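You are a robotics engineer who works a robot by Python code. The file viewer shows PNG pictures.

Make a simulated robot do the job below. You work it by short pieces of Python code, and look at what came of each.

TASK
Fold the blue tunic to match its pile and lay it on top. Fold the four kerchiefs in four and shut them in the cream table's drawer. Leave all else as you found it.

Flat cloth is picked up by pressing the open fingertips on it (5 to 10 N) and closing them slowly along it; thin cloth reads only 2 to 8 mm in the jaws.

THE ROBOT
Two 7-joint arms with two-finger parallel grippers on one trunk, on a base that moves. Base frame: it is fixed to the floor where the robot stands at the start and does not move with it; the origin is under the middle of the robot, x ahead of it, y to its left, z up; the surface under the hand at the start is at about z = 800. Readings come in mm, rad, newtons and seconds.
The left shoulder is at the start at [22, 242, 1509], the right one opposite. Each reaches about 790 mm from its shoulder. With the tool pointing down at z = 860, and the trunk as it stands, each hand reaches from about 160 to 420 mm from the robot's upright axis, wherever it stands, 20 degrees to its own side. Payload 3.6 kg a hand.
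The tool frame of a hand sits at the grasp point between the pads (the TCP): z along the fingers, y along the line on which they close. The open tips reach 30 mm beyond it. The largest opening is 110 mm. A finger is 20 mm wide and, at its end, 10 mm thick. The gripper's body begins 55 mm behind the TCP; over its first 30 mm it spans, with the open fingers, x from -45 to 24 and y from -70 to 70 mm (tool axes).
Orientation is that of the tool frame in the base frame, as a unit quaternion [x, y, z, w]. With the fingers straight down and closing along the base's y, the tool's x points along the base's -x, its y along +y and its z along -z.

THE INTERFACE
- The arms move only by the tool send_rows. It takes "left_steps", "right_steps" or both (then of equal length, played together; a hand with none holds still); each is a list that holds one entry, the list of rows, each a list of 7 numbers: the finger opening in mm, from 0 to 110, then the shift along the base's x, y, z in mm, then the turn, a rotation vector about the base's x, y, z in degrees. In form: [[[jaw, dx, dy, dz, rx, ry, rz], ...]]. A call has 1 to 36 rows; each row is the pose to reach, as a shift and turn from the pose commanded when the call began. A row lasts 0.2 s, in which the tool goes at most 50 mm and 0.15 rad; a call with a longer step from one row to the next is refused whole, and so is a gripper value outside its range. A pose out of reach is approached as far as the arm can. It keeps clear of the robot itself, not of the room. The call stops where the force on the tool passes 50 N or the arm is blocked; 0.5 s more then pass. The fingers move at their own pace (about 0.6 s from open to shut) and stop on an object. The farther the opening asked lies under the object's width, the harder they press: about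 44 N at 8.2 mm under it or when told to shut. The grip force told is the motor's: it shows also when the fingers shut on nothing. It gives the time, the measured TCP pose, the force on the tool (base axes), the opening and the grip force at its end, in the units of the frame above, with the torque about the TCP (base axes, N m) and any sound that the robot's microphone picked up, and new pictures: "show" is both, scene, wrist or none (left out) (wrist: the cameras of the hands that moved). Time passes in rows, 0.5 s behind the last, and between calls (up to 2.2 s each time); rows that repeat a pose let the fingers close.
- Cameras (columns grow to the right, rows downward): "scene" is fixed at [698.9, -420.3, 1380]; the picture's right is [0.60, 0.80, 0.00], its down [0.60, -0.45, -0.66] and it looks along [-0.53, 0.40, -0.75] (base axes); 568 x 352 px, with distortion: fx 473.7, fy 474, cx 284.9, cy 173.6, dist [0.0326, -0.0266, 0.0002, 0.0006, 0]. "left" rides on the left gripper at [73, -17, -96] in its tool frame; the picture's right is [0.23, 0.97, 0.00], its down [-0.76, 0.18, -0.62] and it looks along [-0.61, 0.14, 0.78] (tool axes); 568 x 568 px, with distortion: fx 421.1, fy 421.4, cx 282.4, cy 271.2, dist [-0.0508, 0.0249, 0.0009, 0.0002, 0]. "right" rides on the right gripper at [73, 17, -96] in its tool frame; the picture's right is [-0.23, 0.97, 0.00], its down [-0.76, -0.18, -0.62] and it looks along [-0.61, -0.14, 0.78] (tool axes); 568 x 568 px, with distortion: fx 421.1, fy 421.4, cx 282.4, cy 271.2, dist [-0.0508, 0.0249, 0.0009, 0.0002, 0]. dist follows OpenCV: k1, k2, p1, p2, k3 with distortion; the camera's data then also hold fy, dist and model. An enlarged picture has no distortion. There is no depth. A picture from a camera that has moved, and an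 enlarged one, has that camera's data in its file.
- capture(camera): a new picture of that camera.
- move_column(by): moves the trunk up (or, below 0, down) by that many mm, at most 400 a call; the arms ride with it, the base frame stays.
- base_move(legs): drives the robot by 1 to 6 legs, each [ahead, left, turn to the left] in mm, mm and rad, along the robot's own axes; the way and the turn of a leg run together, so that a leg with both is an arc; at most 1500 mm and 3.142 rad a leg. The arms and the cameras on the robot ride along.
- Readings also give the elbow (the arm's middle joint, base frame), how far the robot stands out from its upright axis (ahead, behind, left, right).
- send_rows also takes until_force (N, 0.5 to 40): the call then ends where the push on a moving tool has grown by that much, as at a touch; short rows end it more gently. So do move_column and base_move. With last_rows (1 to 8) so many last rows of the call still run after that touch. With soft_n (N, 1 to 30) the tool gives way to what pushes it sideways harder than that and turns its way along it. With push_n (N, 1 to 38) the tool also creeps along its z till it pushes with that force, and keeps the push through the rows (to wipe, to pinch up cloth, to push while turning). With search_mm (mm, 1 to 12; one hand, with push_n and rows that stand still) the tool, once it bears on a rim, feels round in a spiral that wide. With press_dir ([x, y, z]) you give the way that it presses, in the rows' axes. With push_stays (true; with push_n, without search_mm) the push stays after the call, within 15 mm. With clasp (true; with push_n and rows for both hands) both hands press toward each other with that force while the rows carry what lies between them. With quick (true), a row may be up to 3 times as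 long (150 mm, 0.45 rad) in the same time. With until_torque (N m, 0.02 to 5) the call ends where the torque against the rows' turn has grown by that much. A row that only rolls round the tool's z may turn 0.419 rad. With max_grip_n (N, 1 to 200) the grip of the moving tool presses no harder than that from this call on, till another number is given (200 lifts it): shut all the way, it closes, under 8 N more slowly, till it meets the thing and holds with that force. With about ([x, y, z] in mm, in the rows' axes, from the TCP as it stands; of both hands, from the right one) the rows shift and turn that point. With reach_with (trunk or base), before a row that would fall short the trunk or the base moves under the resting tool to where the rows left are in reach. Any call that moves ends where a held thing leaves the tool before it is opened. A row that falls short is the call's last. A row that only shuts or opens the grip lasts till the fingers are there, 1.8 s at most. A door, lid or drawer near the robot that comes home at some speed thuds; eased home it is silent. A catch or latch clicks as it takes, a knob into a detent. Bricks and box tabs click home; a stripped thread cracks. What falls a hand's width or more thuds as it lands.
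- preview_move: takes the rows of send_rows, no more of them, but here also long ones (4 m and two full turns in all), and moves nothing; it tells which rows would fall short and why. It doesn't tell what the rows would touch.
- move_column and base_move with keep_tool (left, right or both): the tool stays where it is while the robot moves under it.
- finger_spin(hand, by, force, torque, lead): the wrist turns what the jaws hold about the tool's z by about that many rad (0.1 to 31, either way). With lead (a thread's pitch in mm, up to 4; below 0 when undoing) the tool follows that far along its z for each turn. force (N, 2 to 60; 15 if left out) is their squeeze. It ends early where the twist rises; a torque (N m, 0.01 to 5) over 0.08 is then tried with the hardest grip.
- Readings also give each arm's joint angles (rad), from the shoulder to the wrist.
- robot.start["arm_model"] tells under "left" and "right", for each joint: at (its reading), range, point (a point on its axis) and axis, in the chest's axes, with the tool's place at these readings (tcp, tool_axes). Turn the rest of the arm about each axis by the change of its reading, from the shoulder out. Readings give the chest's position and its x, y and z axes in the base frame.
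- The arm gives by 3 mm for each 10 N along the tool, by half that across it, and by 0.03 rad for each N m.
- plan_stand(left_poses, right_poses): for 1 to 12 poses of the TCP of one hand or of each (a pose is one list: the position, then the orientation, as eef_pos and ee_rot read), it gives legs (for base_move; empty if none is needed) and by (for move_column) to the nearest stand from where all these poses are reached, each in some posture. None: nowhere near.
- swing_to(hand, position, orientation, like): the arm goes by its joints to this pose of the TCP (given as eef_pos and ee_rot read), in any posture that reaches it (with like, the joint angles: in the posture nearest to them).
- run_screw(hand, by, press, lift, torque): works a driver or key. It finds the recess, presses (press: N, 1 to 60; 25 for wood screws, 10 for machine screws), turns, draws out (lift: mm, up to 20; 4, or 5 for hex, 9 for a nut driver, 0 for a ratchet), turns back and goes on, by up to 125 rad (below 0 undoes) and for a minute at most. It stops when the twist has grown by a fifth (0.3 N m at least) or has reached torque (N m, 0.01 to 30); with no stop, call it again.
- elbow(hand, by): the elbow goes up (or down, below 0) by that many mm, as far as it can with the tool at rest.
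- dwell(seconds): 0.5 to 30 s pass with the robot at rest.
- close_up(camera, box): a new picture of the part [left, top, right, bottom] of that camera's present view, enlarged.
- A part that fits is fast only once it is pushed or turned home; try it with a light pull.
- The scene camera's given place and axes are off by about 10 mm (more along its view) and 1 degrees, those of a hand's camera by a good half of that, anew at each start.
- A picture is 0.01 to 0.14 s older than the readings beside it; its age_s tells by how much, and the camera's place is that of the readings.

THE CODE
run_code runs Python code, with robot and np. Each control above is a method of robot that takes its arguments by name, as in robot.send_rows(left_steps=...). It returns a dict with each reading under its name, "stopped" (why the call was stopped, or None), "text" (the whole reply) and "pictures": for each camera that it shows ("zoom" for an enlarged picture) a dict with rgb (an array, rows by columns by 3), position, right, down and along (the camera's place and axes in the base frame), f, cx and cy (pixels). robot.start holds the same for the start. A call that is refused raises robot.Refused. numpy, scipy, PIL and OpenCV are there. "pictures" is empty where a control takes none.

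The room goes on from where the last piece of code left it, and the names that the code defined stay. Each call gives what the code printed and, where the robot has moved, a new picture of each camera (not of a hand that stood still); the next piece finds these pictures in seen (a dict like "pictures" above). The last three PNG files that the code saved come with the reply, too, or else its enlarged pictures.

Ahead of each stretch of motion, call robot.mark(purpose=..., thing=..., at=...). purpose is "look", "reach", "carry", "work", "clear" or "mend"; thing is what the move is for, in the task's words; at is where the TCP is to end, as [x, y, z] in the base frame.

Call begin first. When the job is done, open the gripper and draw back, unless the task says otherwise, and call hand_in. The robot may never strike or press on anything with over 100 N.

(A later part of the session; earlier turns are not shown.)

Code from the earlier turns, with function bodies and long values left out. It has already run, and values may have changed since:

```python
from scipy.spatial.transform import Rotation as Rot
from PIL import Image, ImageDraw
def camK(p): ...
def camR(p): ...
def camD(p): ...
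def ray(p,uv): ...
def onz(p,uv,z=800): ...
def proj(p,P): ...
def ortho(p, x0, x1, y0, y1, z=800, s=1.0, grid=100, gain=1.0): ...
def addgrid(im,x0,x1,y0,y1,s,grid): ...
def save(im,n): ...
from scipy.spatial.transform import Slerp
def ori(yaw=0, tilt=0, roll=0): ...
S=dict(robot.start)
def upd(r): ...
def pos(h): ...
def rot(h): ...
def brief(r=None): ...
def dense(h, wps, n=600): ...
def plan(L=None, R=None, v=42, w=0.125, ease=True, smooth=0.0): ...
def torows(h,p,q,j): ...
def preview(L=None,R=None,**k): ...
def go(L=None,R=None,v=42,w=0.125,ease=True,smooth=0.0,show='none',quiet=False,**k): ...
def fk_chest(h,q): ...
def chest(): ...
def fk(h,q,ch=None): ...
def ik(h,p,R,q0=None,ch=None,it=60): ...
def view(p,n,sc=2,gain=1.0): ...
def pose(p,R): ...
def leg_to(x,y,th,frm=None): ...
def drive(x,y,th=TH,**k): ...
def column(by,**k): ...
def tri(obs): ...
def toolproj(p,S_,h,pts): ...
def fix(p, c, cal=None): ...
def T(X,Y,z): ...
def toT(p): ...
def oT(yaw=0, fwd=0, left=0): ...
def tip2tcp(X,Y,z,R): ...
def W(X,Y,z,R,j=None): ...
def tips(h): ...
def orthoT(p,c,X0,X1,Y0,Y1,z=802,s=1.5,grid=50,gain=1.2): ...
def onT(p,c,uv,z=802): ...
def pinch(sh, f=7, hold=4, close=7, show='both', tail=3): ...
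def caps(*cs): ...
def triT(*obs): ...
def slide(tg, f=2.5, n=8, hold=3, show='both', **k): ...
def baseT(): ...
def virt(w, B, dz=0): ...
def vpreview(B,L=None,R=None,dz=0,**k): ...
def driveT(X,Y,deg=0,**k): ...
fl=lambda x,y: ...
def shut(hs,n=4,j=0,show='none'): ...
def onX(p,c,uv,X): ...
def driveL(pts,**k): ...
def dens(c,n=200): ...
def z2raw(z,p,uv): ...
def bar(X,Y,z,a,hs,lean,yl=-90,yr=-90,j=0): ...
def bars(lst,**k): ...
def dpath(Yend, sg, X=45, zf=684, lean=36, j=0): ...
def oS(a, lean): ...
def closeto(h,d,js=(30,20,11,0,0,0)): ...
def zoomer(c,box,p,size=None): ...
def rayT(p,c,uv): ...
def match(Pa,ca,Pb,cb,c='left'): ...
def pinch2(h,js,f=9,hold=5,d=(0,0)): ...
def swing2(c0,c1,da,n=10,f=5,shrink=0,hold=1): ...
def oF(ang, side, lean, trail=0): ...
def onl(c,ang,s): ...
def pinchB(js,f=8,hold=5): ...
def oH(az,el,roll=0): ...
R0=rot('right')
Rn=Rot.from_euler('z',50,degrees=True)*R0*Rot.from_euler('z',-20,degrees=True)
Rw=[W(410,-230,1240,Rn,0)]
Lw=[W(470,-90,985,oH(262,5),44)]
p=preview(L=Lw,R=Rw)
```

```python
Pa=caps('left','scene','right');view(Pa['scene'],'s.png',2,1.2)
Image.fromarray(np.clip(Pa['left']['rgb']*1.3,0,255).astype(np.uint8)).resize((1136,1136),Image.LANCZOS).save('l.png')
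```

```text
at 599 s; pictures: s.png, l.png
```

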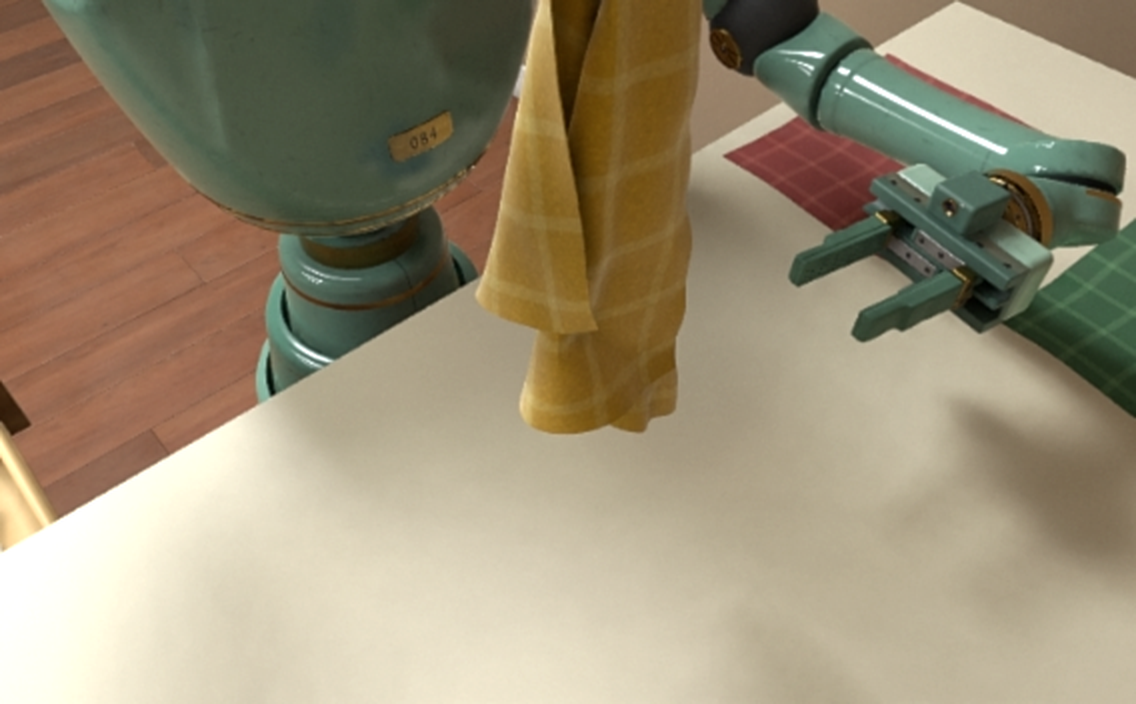

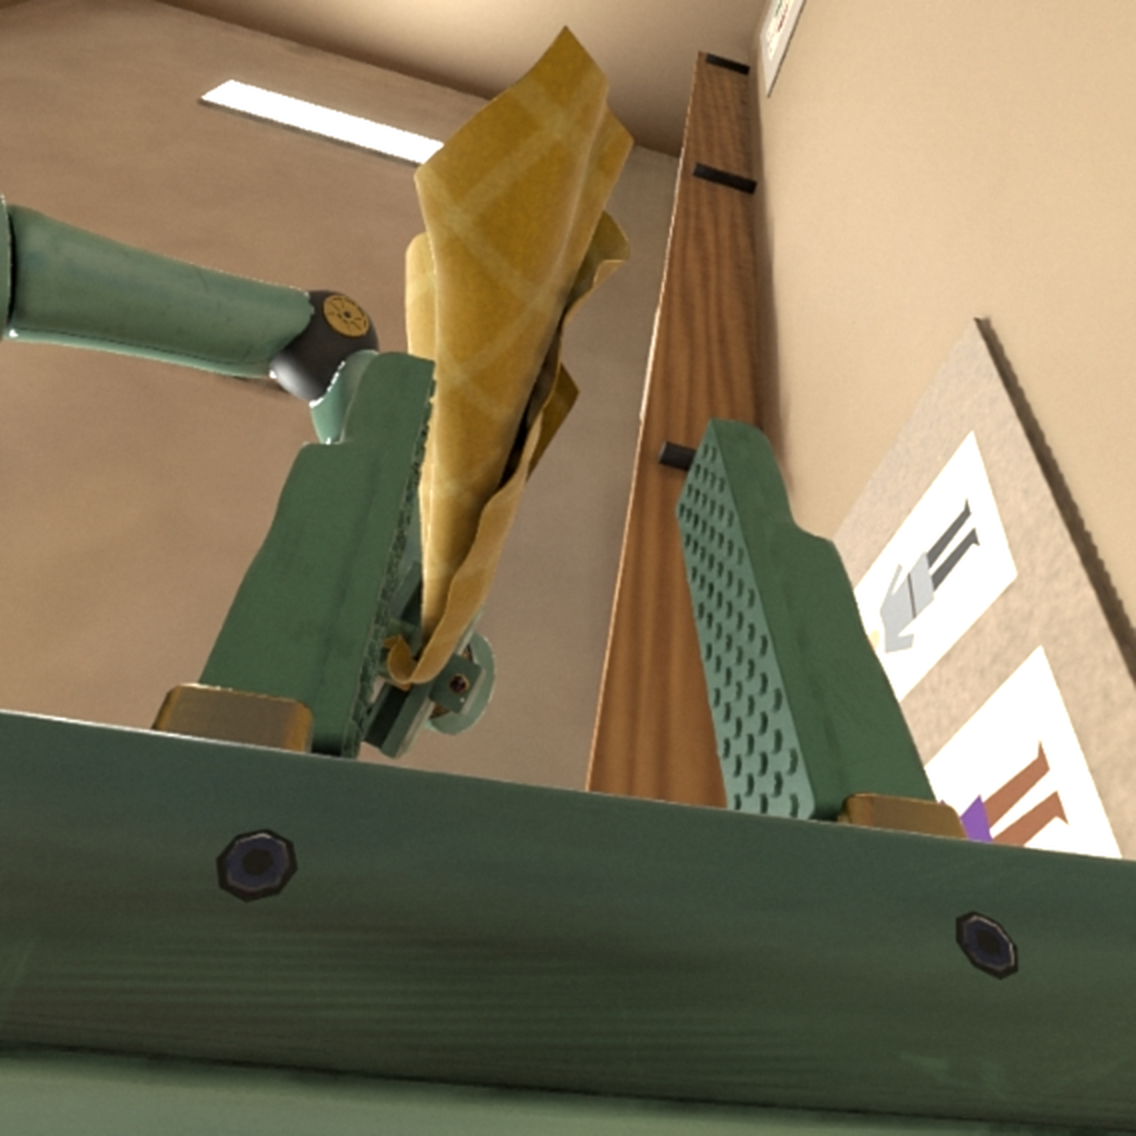

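```python
Pa=caps('left','scene')
zl,flz=zoomer('left',[150,0,410,260],Pa['left'],(1000,1000))
Image.fromarray(np.clip(zl['rgb']*1.5,0,255).astype(np.uint8)).resize((1000,1000),Image.LANCZOS).save('zl.png')
zs,fs=zoomer('scene',[190,0,430,240],Pa['scene'],(1000,1000))
Image.fromarray(np.clip(zs['rgb']*1.3,0,255).astype(np.uint8)).resize((1000,1000),Image.LANCZOS).save('zs.png')
```

```text
at 599 s; pictures: zl.png, zs.png
```

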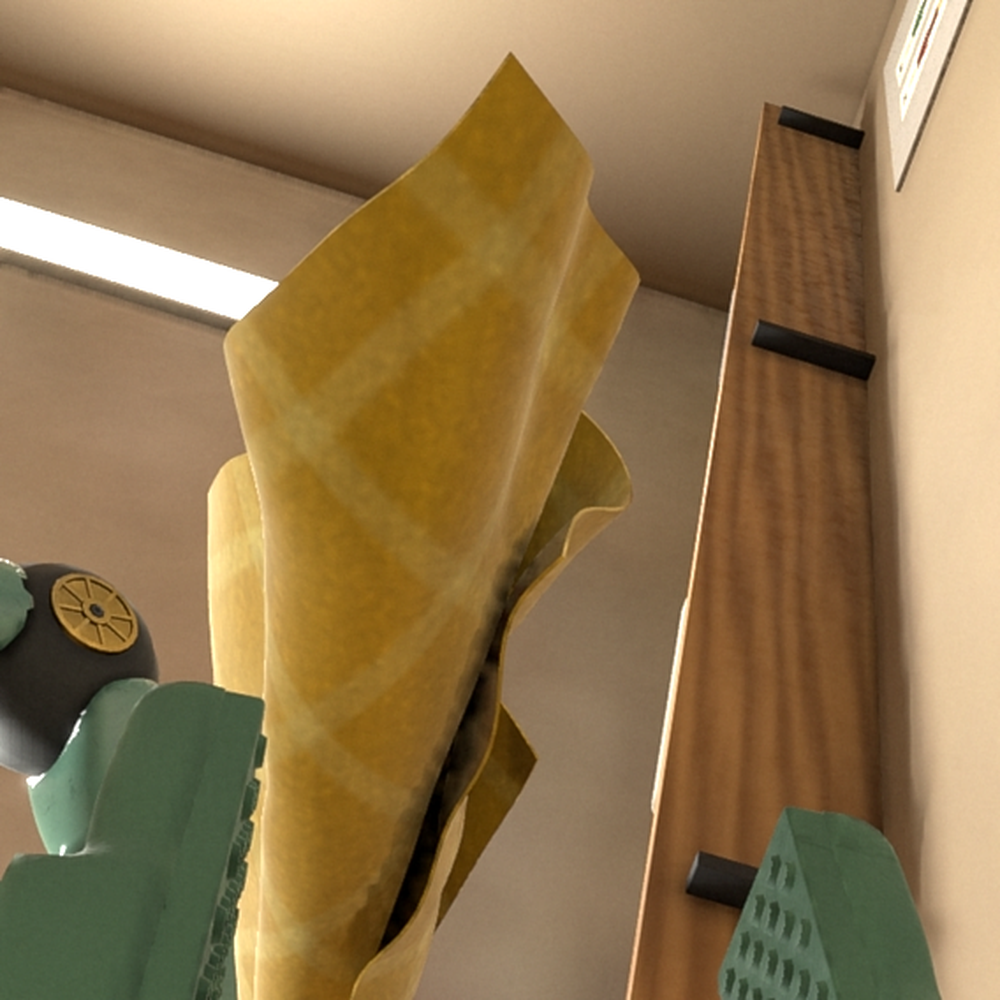

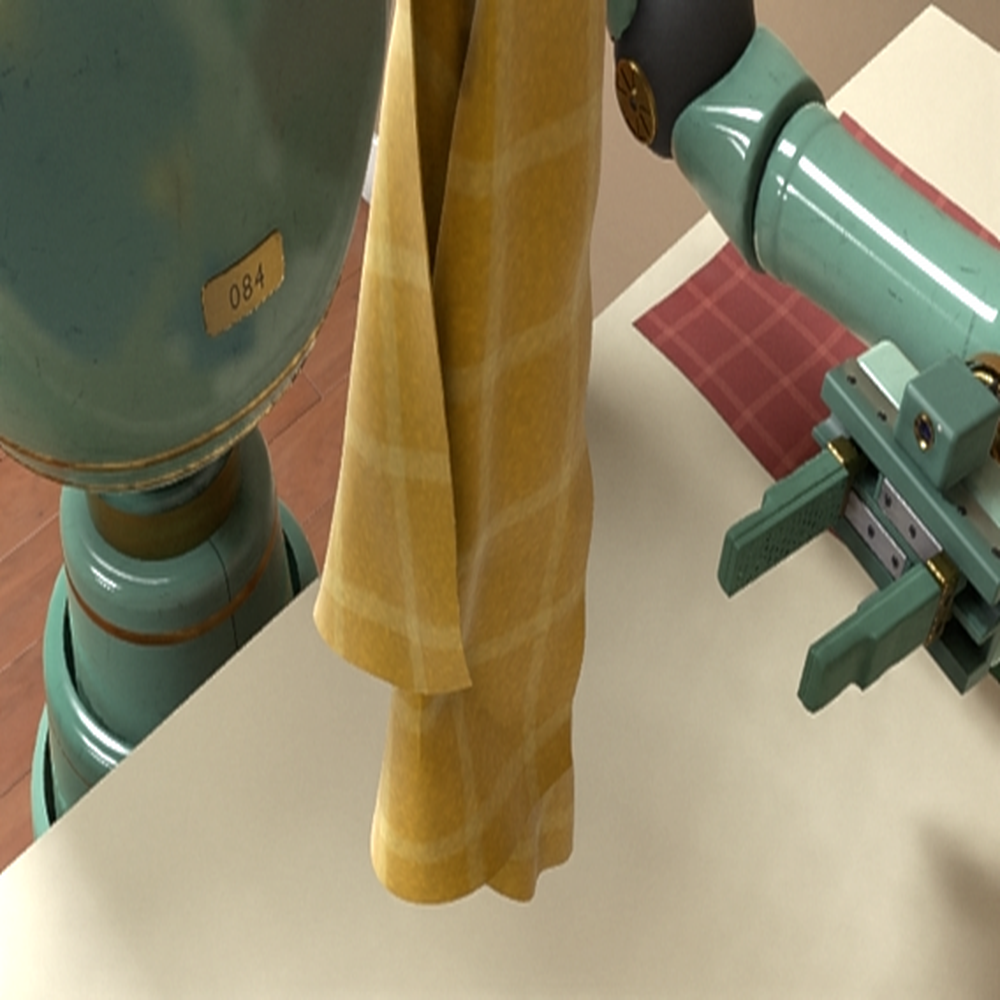

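```python
L_,S_=Pa['left'],Pa['scene']
for n,a,b in [('B',(568,555),(572,768)),('A',(537,760),(470,686)),('bottom',(511,52),(527,902)),('Bbend',(632,497),(485,883)),('Bb2',(585,510),(540,810)),('lobe',(640,278),(572,858))]:
    print(n,triT((L_,'left',flz(*a)),(S_,'scene',fs(*b))))
cs=dens(np.array([(392,700),(372,860),(390,895),(420,903),(460,895),(485,883),(515,858),(535,830),(545,795),(572,768),(575,720),(585,620),(594,500),(586,400),(592,250),(602,100)],float),300)
for a in [(583,412),(612,450),(632,490),(620,508),(585,510),(570,530),(566,556),(540,578),(510,615),(500,700),(480,770),(450,825),(420,905)]:
    res=[triT((L_,'left',flz(*a)),(S_,'scene',fs(*b))) for b in cs];e=np.array([sum(x[1]) for x in res])
    loc=[i for i in range(len(e)) if e[i]<=e[max(0,i-1)] and e[i]<=e[min(len(e)-1,i+1)] and e[i]<10]
    print(a,[(cs[i].round().tolist(),res[i][0].round().tolist(),float(round(e[i],1))) for i in loc])
```

```text
B (array([ 468.7, -213.7, 1013.7]), [1.4, 0.8])
A (array([ 473.4, -274.2, 1090.2]), [0.5, 0.5])
bottom (array([ 447.4, -217.1,  946.6]), [11.2, 4.8])
Bbend (array([ 477.6, -270. , 1024.8]), [1.8, 1.4])
Bb2 (array([ 469.6, -232.8, 1013.8]), [1.8, 1.1])
lobe (array([ 467.5, -207.6,  969.5]), [0.0, 0.0])
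(583, 412) [([409.0, 900.0], [463.0, -294.0, 1022.0], 0.4), ([536.0, 826.0], [464.0, -228.0, 997.0], 0.3)]
(612, 450) [([431.0, 901.0], [470.0, -290.0, 1026.0], 0.2), ([435.0, 900.0], [470.0, -288.0, 1025.0], 0.2), ([493.0, 877.0], [472.0, -260.0, 1013.0], 3.7), ([526.0, 842.0], [470.0, -240.0, 1006.0], 0.1)]
(632, 490) [([446.0, 898.0], [477.0, -288.0, 1032.0], 0.0), ([474.0, 888.0], [477.0, -275.0, 1026.0], 2.1), ([490.0, 879.0], [477.0, -267.0, 1022.0], 2.4), ([522.0, 848.0], [476.0, -248.0, 1015.0], 0.2)]
(620, 508) [([413.0, 901.0], [476.0, -302.0, 1042.0], 0.0), ([536.0, 826.0], [474.0, -239.0, 1015.0], 0.2)]
(585, 510) [([384.0, 883.0], [468.0, -310.0, 1048.0], 0.0), ([544.0, 797.0], [469.0, -229.0, 1013.0], 0.2)]
(570, 530) [([373.0, 863.0], [466.0, -312.0, 1054.0], 0.5), ([375.0, 866.0], [466.0, -312.0, 1054.0], 0.5), ([570.0, 770.0], [467.0, -213.0, 1010.0], 0.0)]
(566, 556) [([373.0, 848.0], [467.0, -312.0, 1061.0], 0.2), ([572.0, 760.0], [468.0, -212.0, 1014.0], 0.2)]
(540, 578) [([378.0, 811.0], [463.0, -306.0, 1065.0], 0.0), ([574.0, 738.0], [465.0, -209.0, 1017.0], 0.1)]
(510, 615) [([384.0, 763.0], [459.0, -300.0, 1072.0], 0.4), ([576.0, 708.0], [462.0, -205.0, 1023.0], 0.1)]
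(500, 700) [([392.0, 700.0], [461.0, -298.0, 1092.0], 0.2), ([580.0, 671.0], [464.0, -207.0, 1039.0], 0.0)]
(480, 770) [([584.0, 630.0], [463.0, -206.0, 1053.0], 0.3)]
(450, 825) [([588.0, 585.0], [461.0, -202.0, 1063.0], 0.0)]
(420, 905) [([592.0, 522.0], [459.0, -200.0, 1081.0], 0.3)]
at 599 s; pictures: none, as the robot has not moved
```

```python
def onY(p,c,uv,Y):
    o,d=rayT(p,c,uv);return (o+d*((Y-o[1])/d[1])).round(1)
for a in [(640,278),(583,412),(535,520),(500,600),(470,680),(440,770),(385,935)]:
    print(a,[onY(L_,'left',flz(*a),Y).tolist() for Y in(-195,-210,-225)])
print(rayT(L_,'left',(282,271))[0])
for a in [(590,185),(555,330),(505,490)]:
    print('ridge',a,[onY(L_,'left',flz(*a),Y).tolist() for Y in(-180,-195,-210)])
```

```text
(640, 278) [[467.6, -195.0, 965.9], [467.4, -210.0, 970.2], [467.3, -225.0, 974.5]]
(583, 412) [[464.8, -195.0, 984.8], [464.5, -210.0, 990.4], [464.2, -225.0, 996.0]]
(535, 520) [[462.1, -195.0, 1001.9], [461.6, -210.0, 1008.6], [461.1, -225.0, 1015.3]]
(500, 600) [[460.0, -195.0, 1015.6], [459.3, -210.0, 1023.3], [458.7, -225.0, 1031.0]]
(470, 680) [[458.4, -195.0, 1030.3], [457.7, -210.0, 1039.0], [456.9, -225.0, 1047.6]]
(440, 770) [[457.2, -195.0, 1048.1], [456.3, -210.0, 1057.9], [455.5, -225.0, 1067.8]]
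(385, 935) [[454.5, -195.0, 1085.4], [453.5, -210.0, 1097.8], [452.4, -225.0, 1110.2]]
[469.6  28.1 901.6]
ridge (590, 185) [[459.0, -180.0, 953.2], [458.3, -195.0, 957.0], [457.5, -210.0, 960.7]]
ridge (555, 330) [[459.1, -180.0, 970.3], [458.3, -195.0, 975.3], [457.6, -210.0, 980.3]]
ridge (505, 490) [[457.7, -180.0, 992.2], [456.8, -195.0, 998.8], [455.9, -210.0, 1005.3]]
at 599 s; pictures: none, as the robot has not moved
```

```python
Rh=oH(266,10)
Lw=[W(496,-170,984,Rh,36),W(495,-228,990,Rh,36),W(479,-234,992,Rh,36)]
p=preview(L=Lw+[W(478,-234,1020,Rh,36)])
if 'every row' in p['text']:
    r=go(L=Lw,v=24,smooth=0.4)
    Pa=caps('left','scene');view(Pa['scene'],'s.png',2,1.2)
    Image.fromarray(np.clip(Pa['left']['rgb']*1.4,0,255).astype(np.uint8)).resize((1136,1136),Image.LANCZOS).save('l.png')
```

```text
6 rows: every row is in reach
t 601.0 stopped: None
  left [492.1, -175.9, 986.6] zxy [-90.5  -0.  -99.9] open 36.5 F [1.1, -0.6, 0.1] q [0.684, -0.134, -0.218, 1.063, 2.236, -1.653, -1.04]
  right [428.8, -221.7, 1265.1] zxy [19.1 34.  -2. ] open 1.7 F [-0.2, -0.2, 0.2] q [-1.084, 2.456, 1.742, 1.592, 2.862, -1.831, 1.379]
  base [-29.1, -145.0, 0.068] chest [15.4, -140.8, 1212.9] col [-326.0, 437.0]
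  | left joints allow a turn about the tool's z of: [1.92, -4.363]
at 601 s; pictures: scene, left, s.png, l.png
```

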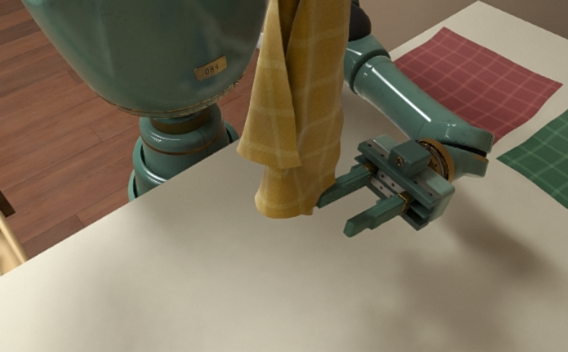

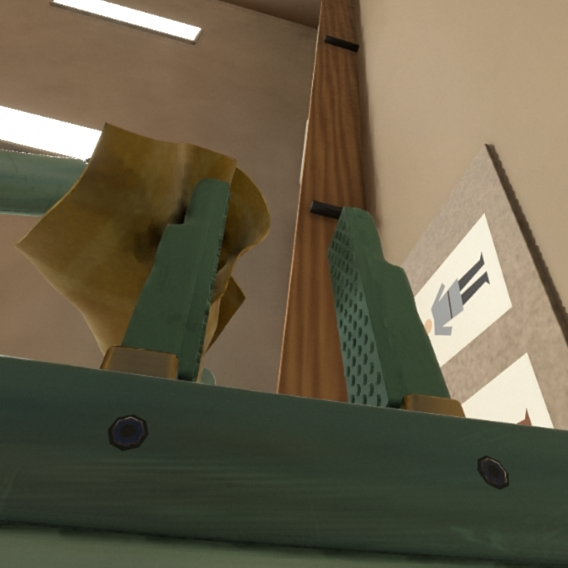

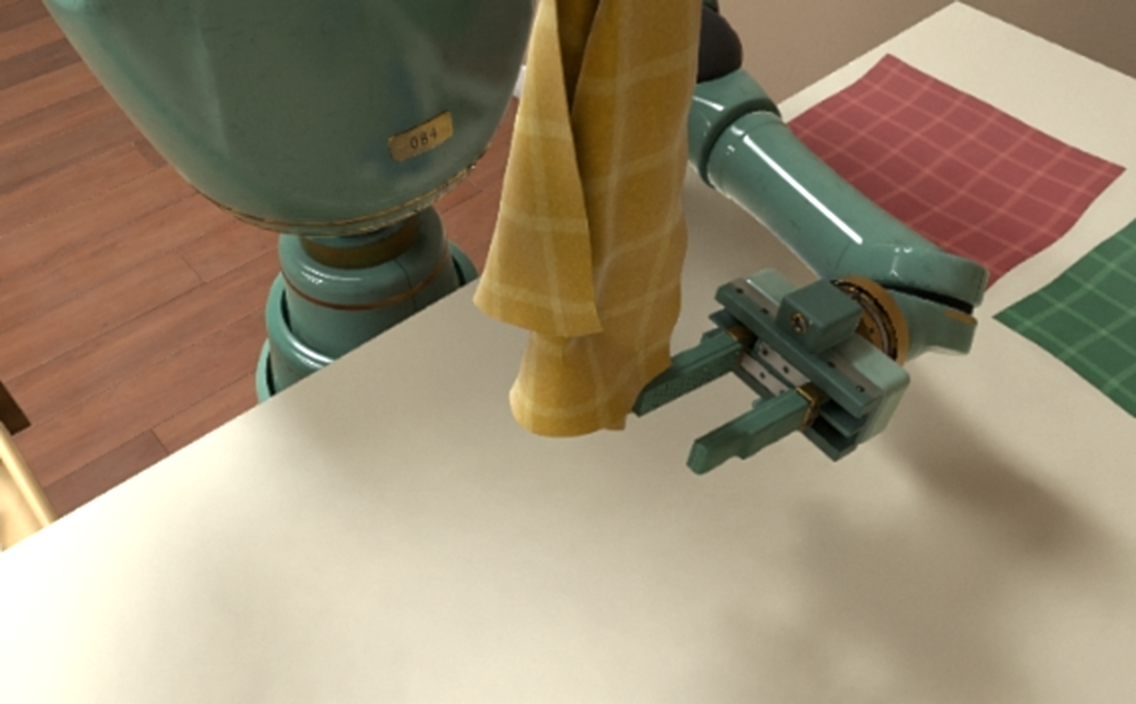

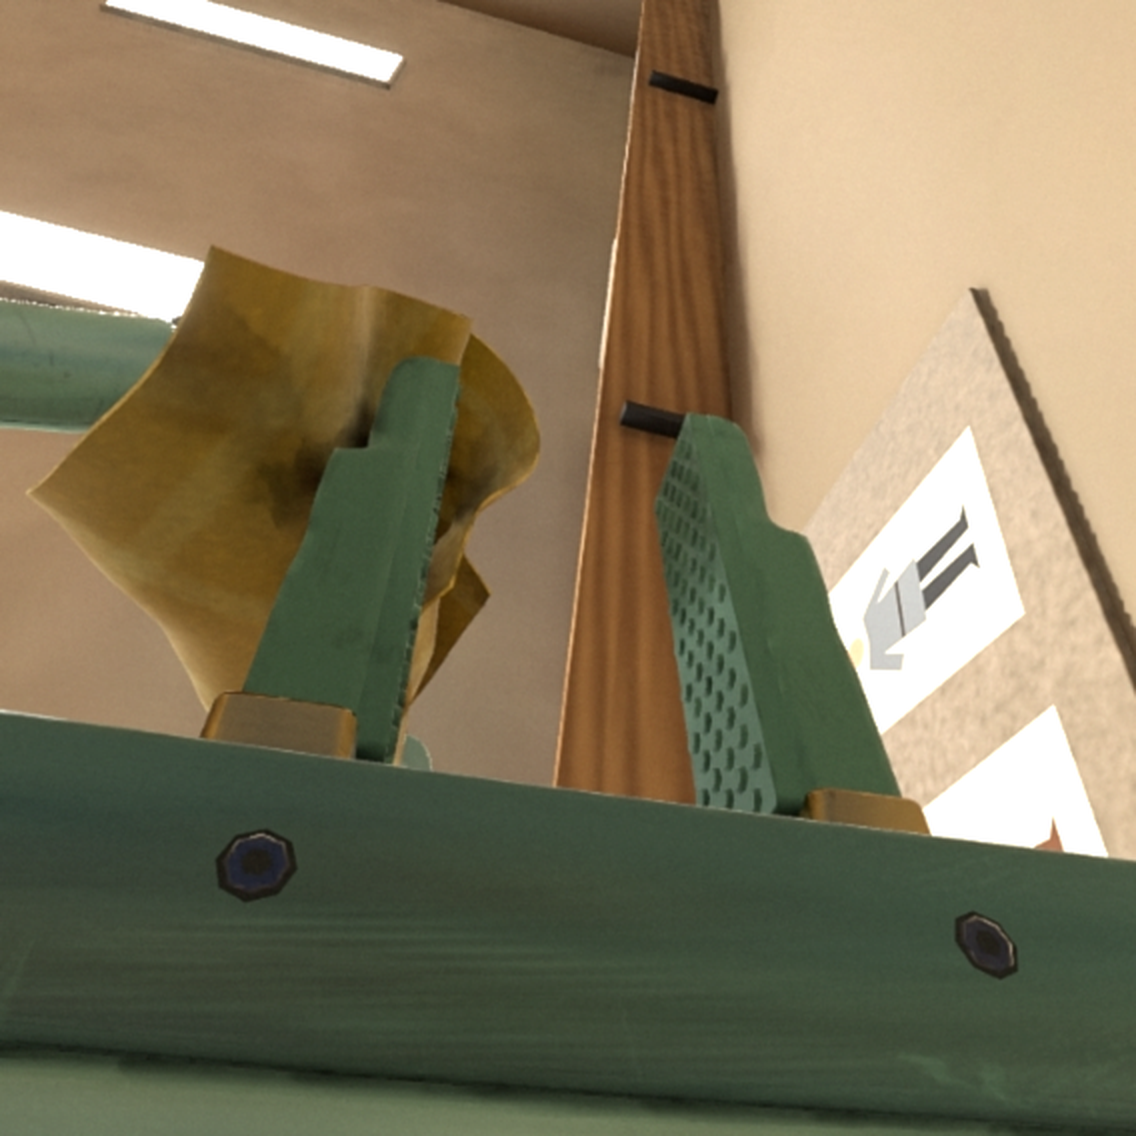

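```python
L2=Pa['left']
print('corner',triT((L_,'left',flz(566,556)),(L2,'left',(455/2,586/2))),triT((L2,'left',(455/2,586/2)),(Pa['scene'],'scene',(335,184))))
for uv in [(455,586),(478,512),(535,450),(425,610)]:
    print(uv,[onY(L2,'left',(uv[0]/2,uv[1]/2),Y).tolist() for Y in(-210,-230,-250)])
print(tips('left'))
```

```text
corner (array([ 467.4, -216.8, 1016. ]), [0.7, 1.1]) (array([ 467.1, -215.3, 1013.3]), [1.4, 0.5])
(455, 586) [[467.1, -210.0, 1007.4], [466.7, -230.0, 1032.9], [466.3, -250.0, 1058.5]]
(478, 512) [[468.1, -210.0, 989.1], [468.0, -230.0, 1010.3], [467.8, -250.0, 1031.6]]
(535, 450) [[473.8, -210.0, 974.7], [475.0, -230.0, 992.6], [476.1, -250.0, 1010.4]]
(425, 610) [[463.0, -210.0, 1015.6], [461.7, -230.0, 1043.1], [460.3, -250.0, 1070.5]]
[ 478.8 -234.3  991.8]
at 601 s; pictures: none, as the robot has not moved
```

```python
r=go(L=[W(474,-235,996,Rh,36),W(473,-237,1022,Rh,36)],v=16,quiet=True)
p=caps('left')['left'];Image.fromarray(np.clip(p['rgb']*1.4,0,255).astype(np.uint8)).resize((852,852),Image.LANCZOS).save('l0.png')
r=closeto('left',[4,0,0],js=(28,20,11,0,0,0))
Pa=caps('left','scene');view(Pa['scene'],'s.png',2,1.2)
Image.fromarray(np.clip(Pa['left']['rgb']*1.4,0,255).astype(np.uint8)).resize((852,852),Image.LANCZOS).save('l.png')
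```

```text
1.7 43.9 [1.2, -0.7, 0.1] [ 477.2 -237.2 1022. ]
at 605 s; pictures: scene, left, l0.png, s.png, l.png
```

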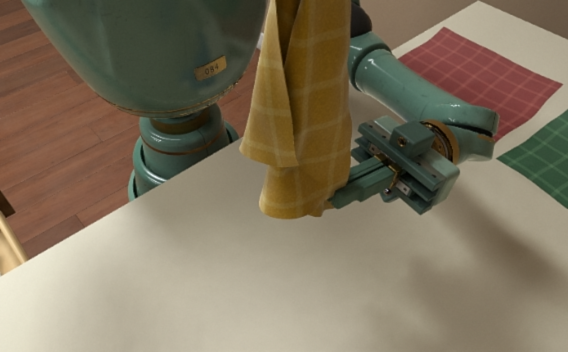

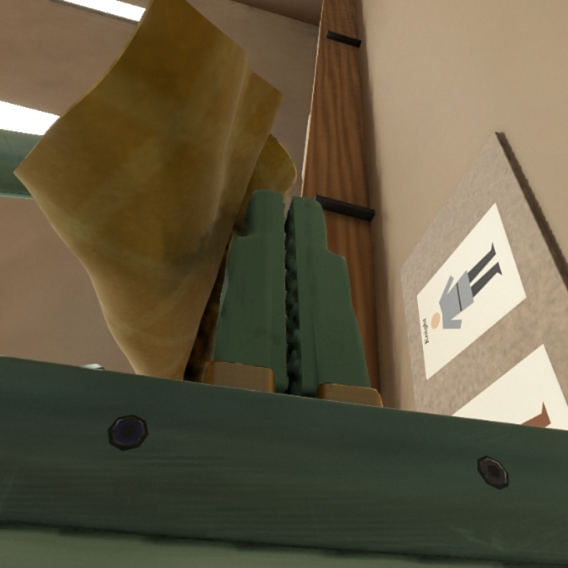

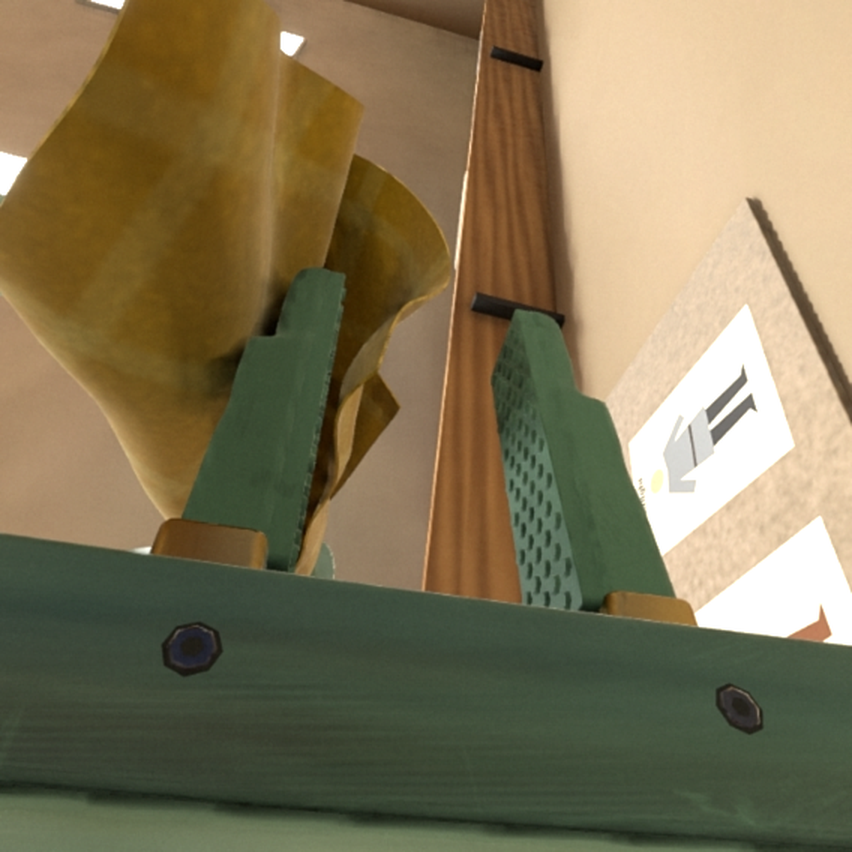

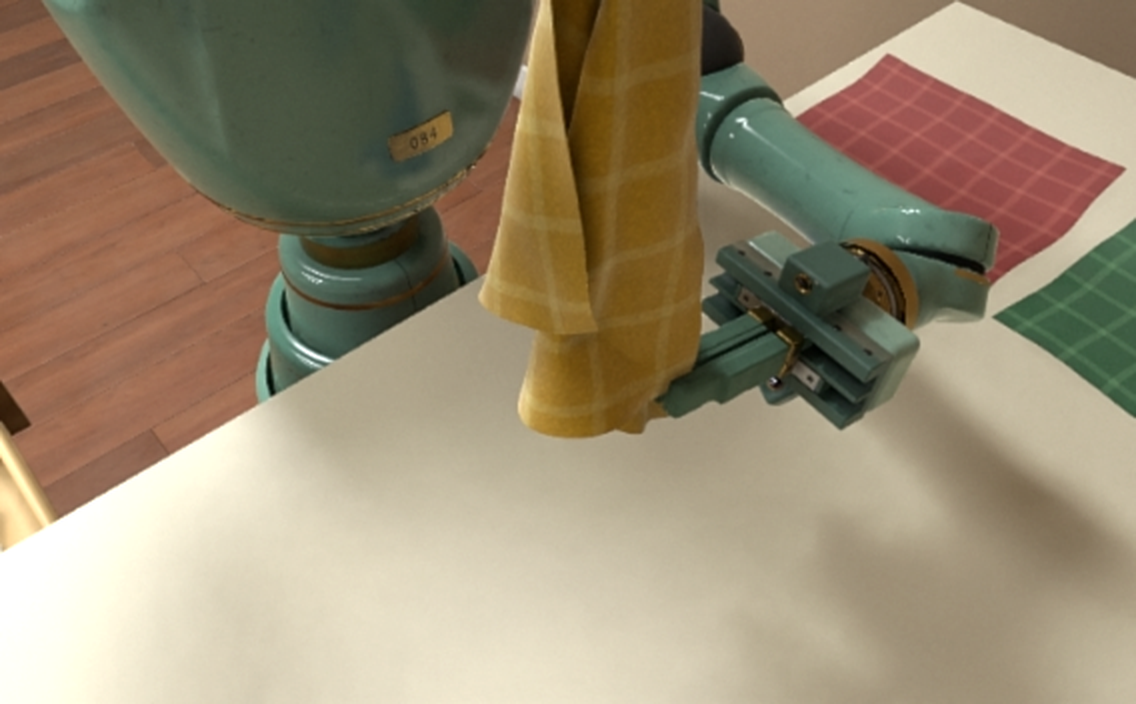

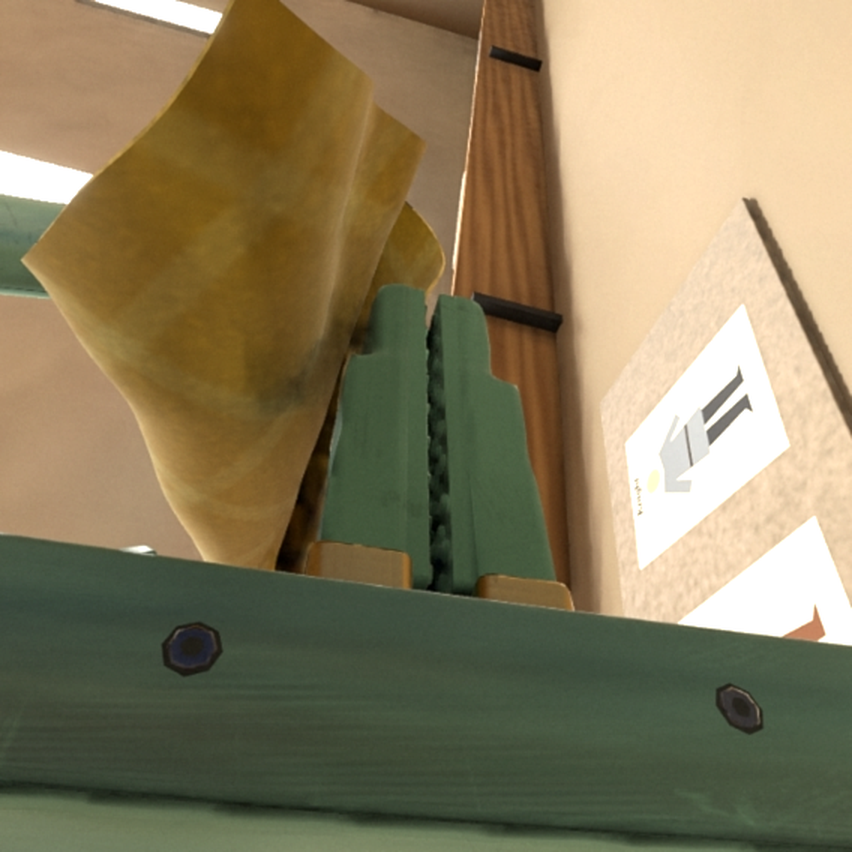

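```python
Rl0,Rr0=rot('left'),rot('right');Rl1,Rr1=oT(-90,22,0),oT(90,22,0)
sl=lambda A,B,t:Slerp([0,1],Rot.concatenate([A,B]))(t)
tl,tr=tips('left'),tips('right');v0=tl-tr;v1=np.array([0,238,0.]);m0=(tl+tr)/2;m1=np.array([400,-150,1125.])
Lw=[];Rw=[]
for t in(.25,.5,.75,1):
    v=(1-t)*v0+t*v1;v=v/np.linalg.norm(v)*(222+16*t*t);m=m0+(m1-m0)*t
    Lw.append(W(*(m+v/2),sl(Rl0,Rl1,t),0));Rw.append(W(*(m-v/2),sl(Rr0,Rr1,t),0))
p=preview(L=Lw,R=Rw)
if 'every row' in p['text']:
    robot.mark(purpose='work',thing='yellow kerchief',at=[float(x) for x in T(400,-30,1150)])
    r=go(L=Lw,R=Rw,w=0.11)
    Pa=caps();view(Pa['scene'],'s.png',2,1.2)
```

```text
16 rows: every row is in reach
t 609.4 stopped: None
  left [390.4, -7.7, 1153.1] zxy [-86.8  21.9  -0.1] open 1.7 F [0.5, -0.4, 0.2] q [1.768, 0.56, -1.22, 2.131, 2.316, -2.354, 0.803]
  right [403.1, -245.1, 1153.3] zxy [ 93.2 -22.   -0.2] open 1.7 F [-0.1, -0.5, 0.2] q [-0.902, 2.475, 1.407, 2.173, 2.168, -1.738, 0.464]
  base [-29.1, -145.0, 0.068] chest [15.7, -141.1, 1212.1] col [-326.0, 437.0]
  | left joints allow a turn about the tool's z of: [4.189, -3.142]
  | right joints allow a turn about the tool's z of: [2.618, -3.491]
at 609 s; pictures: scene, right, left, s.png
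```

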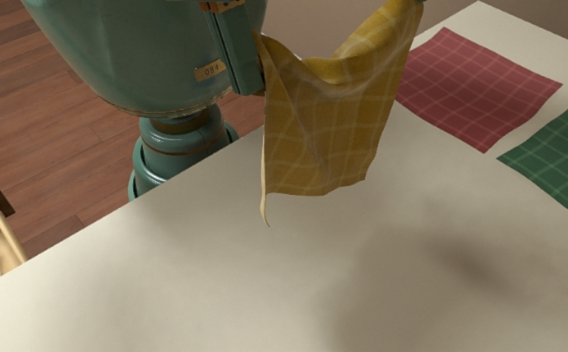

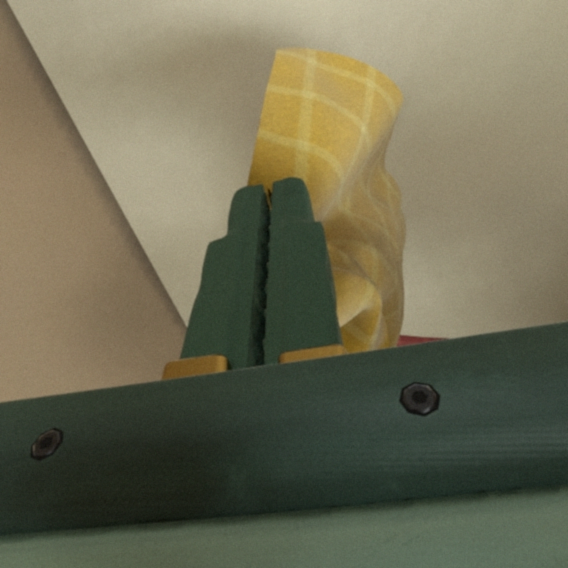

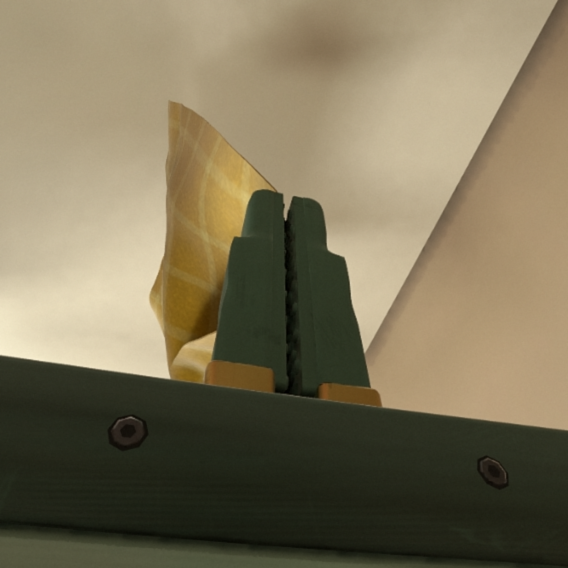

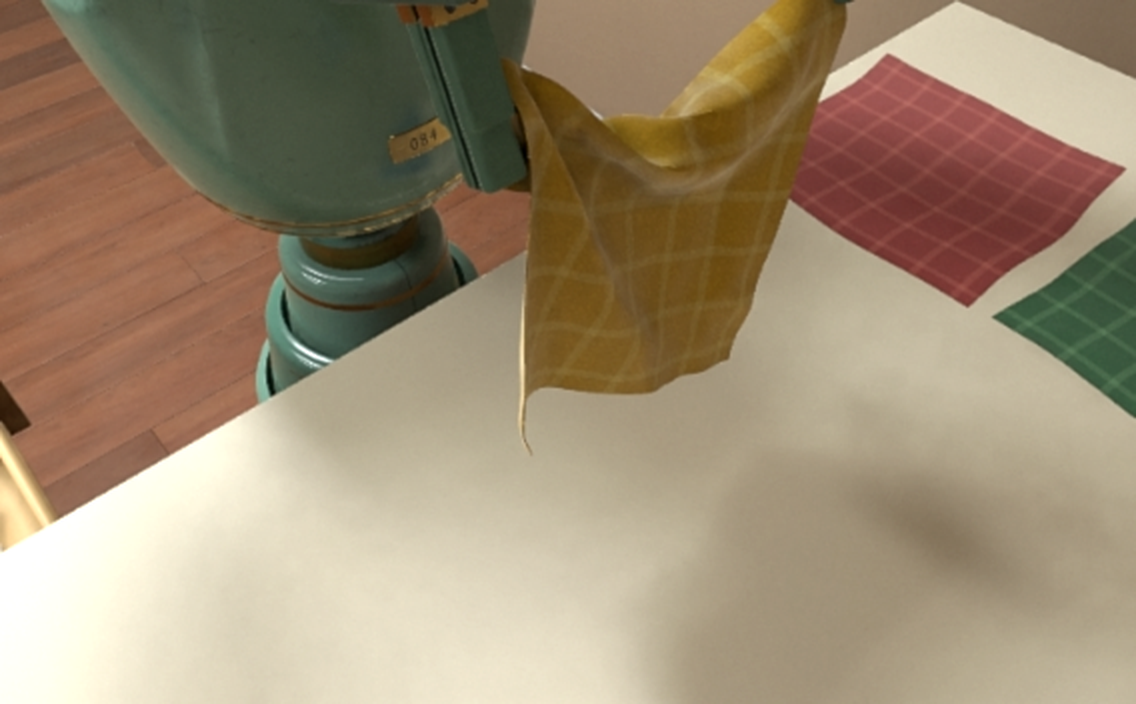

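```python
Pa=caps()
zs,fs=zoomer('scene',[200,0,440,240],Pa['scene'],(1000,1000))
Image.fromarray(np.clip(zs['rgb']*1.4,0,255).astype(np.uint8)).resize((1000,1000),Image.LANCZOS).save('zs.png')
print(tips('left'),tips('right'))
print(onX(Pa['scene'],'scene',np.array([[252,30],[280,42],[305,58],[332,57],[390,0],[262,92]]),395))
```

```text
[ 400.4  -30.9 1125.3] [ 399.1 -268.5 1125.5]
[[ 395.  -256.7 1176.9]
 [ 395.  -226.8 1152.9]
 [ 395.  -195.8 1121.9]
 [ 395.  -157.8 1105.7]
 [ 395.   -76.2 1138.5]
 [ 395.  -250.  1109. ]]
at 610 s; pictures: zs.png
```

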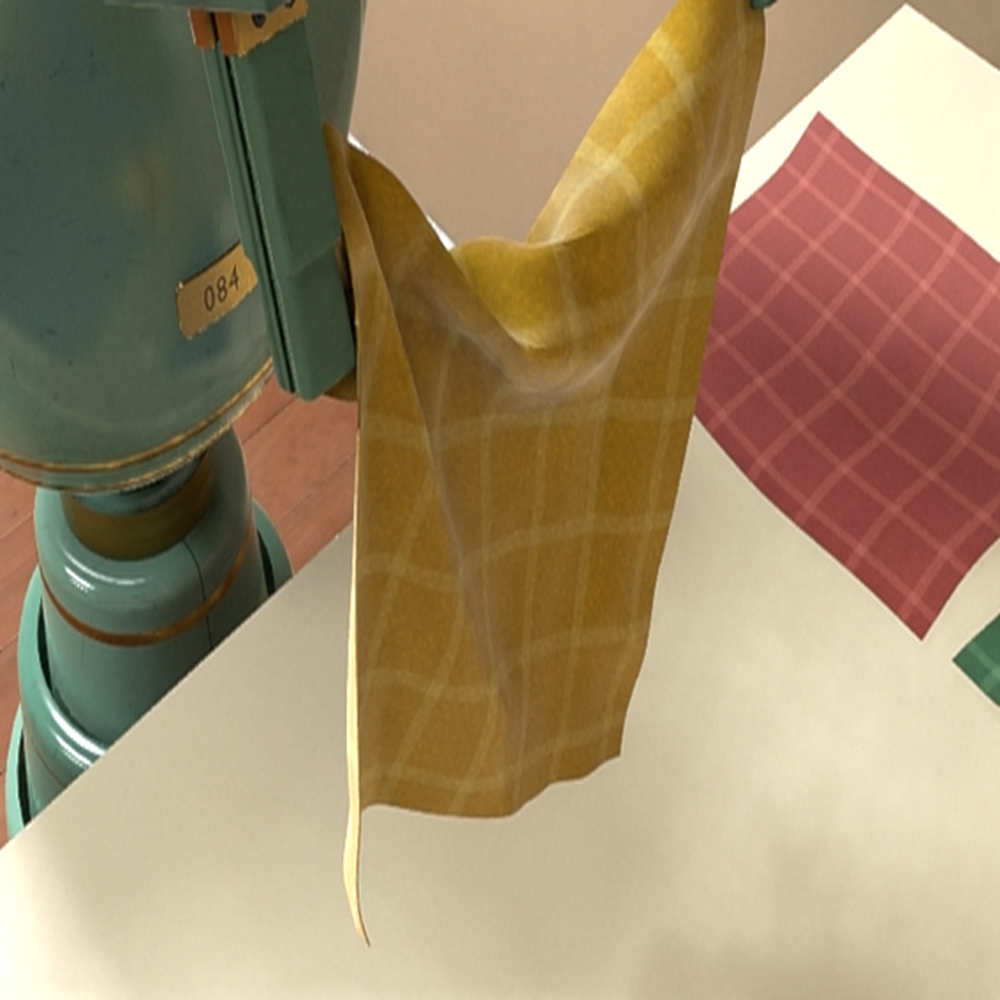

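```python
B2=(-330,-140,0)
Lw=[W(112,-16,1000,oT(-90,22,0),0),W(115,-14,848,oT(-90,22,0),0)];Rw=[W(112,-266,1000,oT(70,22,0),0),W(115,-268,848,oT(60,22,0),0)]
p=vpreview(B2,L=Lw,R=Rw)
if 'every row' in p['text']:
    robot.mark(purpose='work',thing='yellow kerchief',at=[float(x) for x in T(105,-14,876)])
    r=driveT(*B2)
    r=go(L=Lw,R=Rw)
    Pa=caps();view(Pa['scene'],'s.png',2,1.2)
```

```text
8 rows: right hand would fall short: row 5, 6, 7, 8 (row 5: joint 1, 2 at its end (1 is at the shoulder); short by 6.0 mm and 0.0 rad; another posture of the arm reaches the last pose; with reach_with the robot looks for a place from which the rows are in reach)
at 610 s; pictures: scene
```

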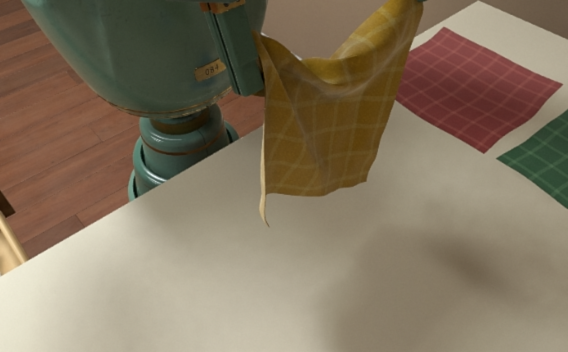

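```python
print({k:S[k] for k in S if 'elbow' in k})
for Rw_ in ([W(140,-280,1000,oT(70,25,0),0),W(140,-290,848,oT(60,25,0),0)],[W(112,-266,1000,oT(70,22,-8),0),W(115,-268,848,oT(60,22,-12),0)],[W(112,-266,1000,oT(70,35,0),0),W(115,-268,848,oT(60,40,0),0)]):
    vpreview(B2,R=Rw_)
```

```text
{'left_elbow': [285.7, 262.2, 1240.0], 'right_elbow': [289.0, -535.8, 1342.0]}
8 rows: right hand would fall short: row 6, 7, 8 (row 6: joint 1, 2 at its end (1 is at the shoulder); short by 19.0 mm and 0.017 rad; another posture of the arm reaches the last pose; with reach_with the robot looks for a place from which the rows are in reach)
8 rows: right hand would fall short: row 4, 5, 6, 7, 8 (row 4: joint 1, 2 at its end (1 is at the shoulder); short by 40.0 mm and 0.087 rad; another posture of the arm reaches the last pose; with reach_with the robot looks for a place from which the rows are in reach)
8 rows: right hand would fall short: row 5, 6, 7, 8 (row 5: joint 1, 2 at its end (1 is at the shoulder); short by 26.0 mm and 0.035 rad; another posture of the arm reaches the last pose; with reach_with the robot looks for a place from which the rows are in reach)
at 610 s; pictures: scene
```

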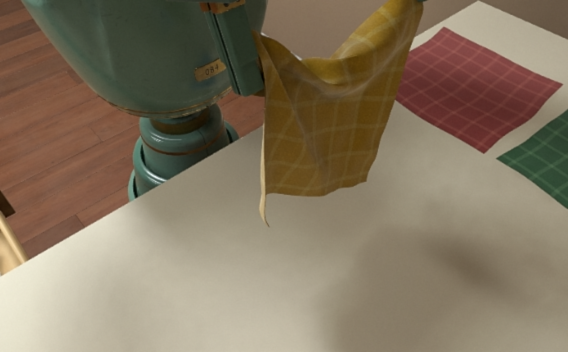

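```python
import io,contextlib
def ok(B,L=None,R=None,dz=0):
    with contextlib.redirect_stdout(io.StringIO()):
        p=vpreview(B,L=L,R=R,dz=dz)
    return p['text'][:150]
for Bx,dz in [((-330,-140,0),100),((-330,-140,0),150),((-330,-40,0),0),((-330,40,0),0),((-330,-60,10),0),((-380,-40,0),0),((-330,-40,0),60)]:
    print(Bx,dz,ok(Bx,Lw,Rw,dz))
print({k:S[k] for k in S if 'stands' in k})
```

```text
(-330, -140, 0) 100 every row is in reach
(-330, -140, 0) 150 every row is in reach
(-330, -40, 0) 0 every row is in reach
(-330, 40, 0) 0 every row is in reach
(-330, -60, 10) 0 every row is in reach
(-380, -40, 0) 0 every row is in reach
(-330, -40, 0) 60 every row is in reach
{'stands out': [460.0, 320.0, 450.0, 480.0]}
at 610 s; pictures: scene
```

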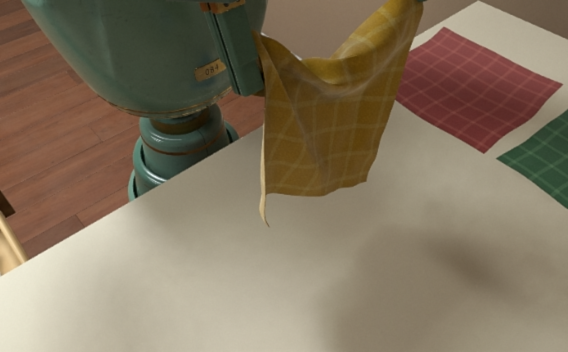

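```python
Lw=[W(112,-96,1010,oT(-90,22,0),0),W(115,-114,848,oT(-90,22,0),0)];Rw=[W(112,-346,1010,oT(70,22,0),0),W(115,-368,848,oT(60,22,0),0)]
Lx=[W(160,-114,830,oT(-90,28,0),0),W(205,-114,812,oT(-90,35,0),0)];Rx=[W(160,-368,830,oT(60,28,0),0),W(205,-368,812,oT(60,35,0),0)]
t=ok(B2,Lw+Lx,Rw+Rx);print(t)
if 'every row' in t:
    robot.mark(purpose='work',thing='yellow kerchief',at=[float(x) for x in T(105,-114,876)])
    r=driveT(*B2)
    r=go(L=Lw,R=Rw,smooth=1)
    Pa=caps();view(Pa['scene'],'s.png',2,1.2)
```

```text
right hand would fall short: row 10, 11 (row 10: joint 1, 2 at its end (1 is at the shoulder); short by 41.0 mm and 0.105 rad; another posture of the
at 610 s; pictures: scene
```

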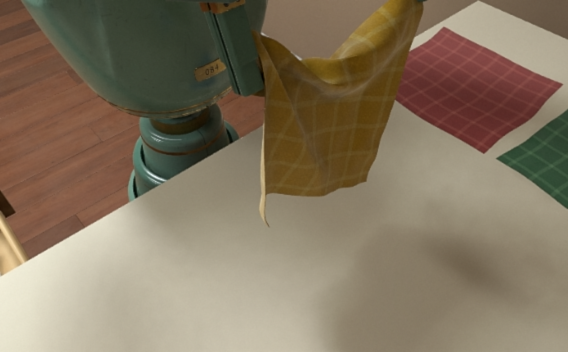

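```python
for By in(-100,-60,-20,20):
  for ln,lf in((35,0),(22,0),(22,15)):
    Rw_=[W(112,-346,1010,oT(70,22,0),0),W(115,-368,848,oT(60,22,lf),0)]
    Lx=[W(160,-114,830,oT(-90,22,0),0),W(195,-114,807,oT(-90,ln,0),0)];Rx=[W(160,-368,830,oT(60,22,lf),0),W(195,-368,807,oT(60,ln,lf),0)]
    print(By,ln,lf,ok((-330,By,0),Lw+Lx,Rw_+Rx)[:110])
```

```text
-100 35 0 right hand would fall short: row 11, 12 (row 11: joint 1, 2 at its end (1 is at the shoulder); short by 12.0 m
-100 22 0 right hand would fall short: row 11 (row 11: joint 1, 2 at its end (1 is at the shoulder); short by 21.0 mm an
-100 22 15 right hand would fall short: row 12 (row 12: joint 1, 2 at its end (1 is at the shoulder); short by 3.0 mm and
-60 35 0 right hand would fall short: row 13 (row 13: joint 1, 2 at its end (1 is at the shoulder); short by 7.0 mm and
-60 22 0 every row is in reach
-60 22 15 every row is in reach
-20 35 0 every row is in reach
-20 22 0 every row is in reach
-20 22 15 right hand would fall short: row 13 (row 13: joint 1 at its end (1 is at the shoulder); short by 4.0 mm and 0.
20 35 0 every row is in reach
20 22 0 every row is in reach
20 22 15 every row is in reach
at 610 s; pictures: scene
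```

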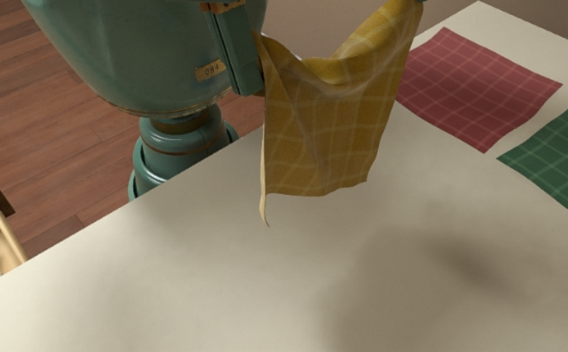

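```python
B2=(-330,60,0);dY=80
Lw=[W(112,-40+dY,1040,oT(-90,22,0),0),W(115,-114+dY,848,oT(-90,22,0),0)];Rw=[W(112,-288+dY,1040,oT(72,22,0),0),W(115,-368+dY,848,oT(60,22,0),0)]
Lx=[W(160,-114+dY,830,oT(-90,24,0),0),W(195,-114+dY,807,oT(-90,28,0),0)];Rx=[W(160,-368+dY,830,oT(60,24,0),0),W(195,-368+dY,807,oT(60,28,0),0)]
t=ok(B2,Lw+Lx,Rw+Rx);print(t)
if 'every row' in t:
    robot.mark(purpose='work',thing='yellow kerchief',at=[float(x) for x in T(105,-34,876)])
    r=driveT(*B2)
    r=go(L=Lw,R=Rw,smooth=1)
    Pa=caps();view(Pa['scene'],'s.png',2,1.2)
```

```text
every row is in reach
t 613.3 stopped: None
  left [88.4, 174.6, 1152.9] zxy [-87.2  21.8  -0.2] open 1.7 F [0.6, -0.2, 0.4] q [1.766, 0.562, -1.218, 2.131, 2.316, -2.353, 0.801]
  right [99.6, -63.2, 1152.2] zxy [ 92.8 -21.9  -0.2] open 1.7 F [0.0, -1.4, 0.0] q [-0.904, 2.475, 1.405, 2.173, 2.168, -1.738, 0.464]
  base [-334.5, 39.6, 0.064] chest [-287.1, 43.8, 1212.0] col [-325.0, 438.0]
t 616.5 stopped: None
  left [105.2, -27.8, 876.4] zxy [-86.6  22.    0.1] open 1.7 F [0.5, -0.3, 0.3] q [1.15, -0.063, -1.506, 1.518, 1.288, -1.981, 0.606]
  right [120.2, -280.3, 876.3] zxy [ 61.5 -19.1 -11.4] open 1.7 F [0.1, -1.1, 0.6] q [-1.009, 2.108, 0.421, 2.091, 1.011, -0.77, 0.578]
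  base [-334.5, 39.6, 0.064] chest [-287.4, 43.8, 1212.2] col [-325.0, 438.0]
  | left joints allow a turn about the tool's z of: [3.665, -2.793]
  | right joints allow a turn about the tool's z of: [2.443, -4.363]
at 617 s; pictures: scene, right, left, s.png
```

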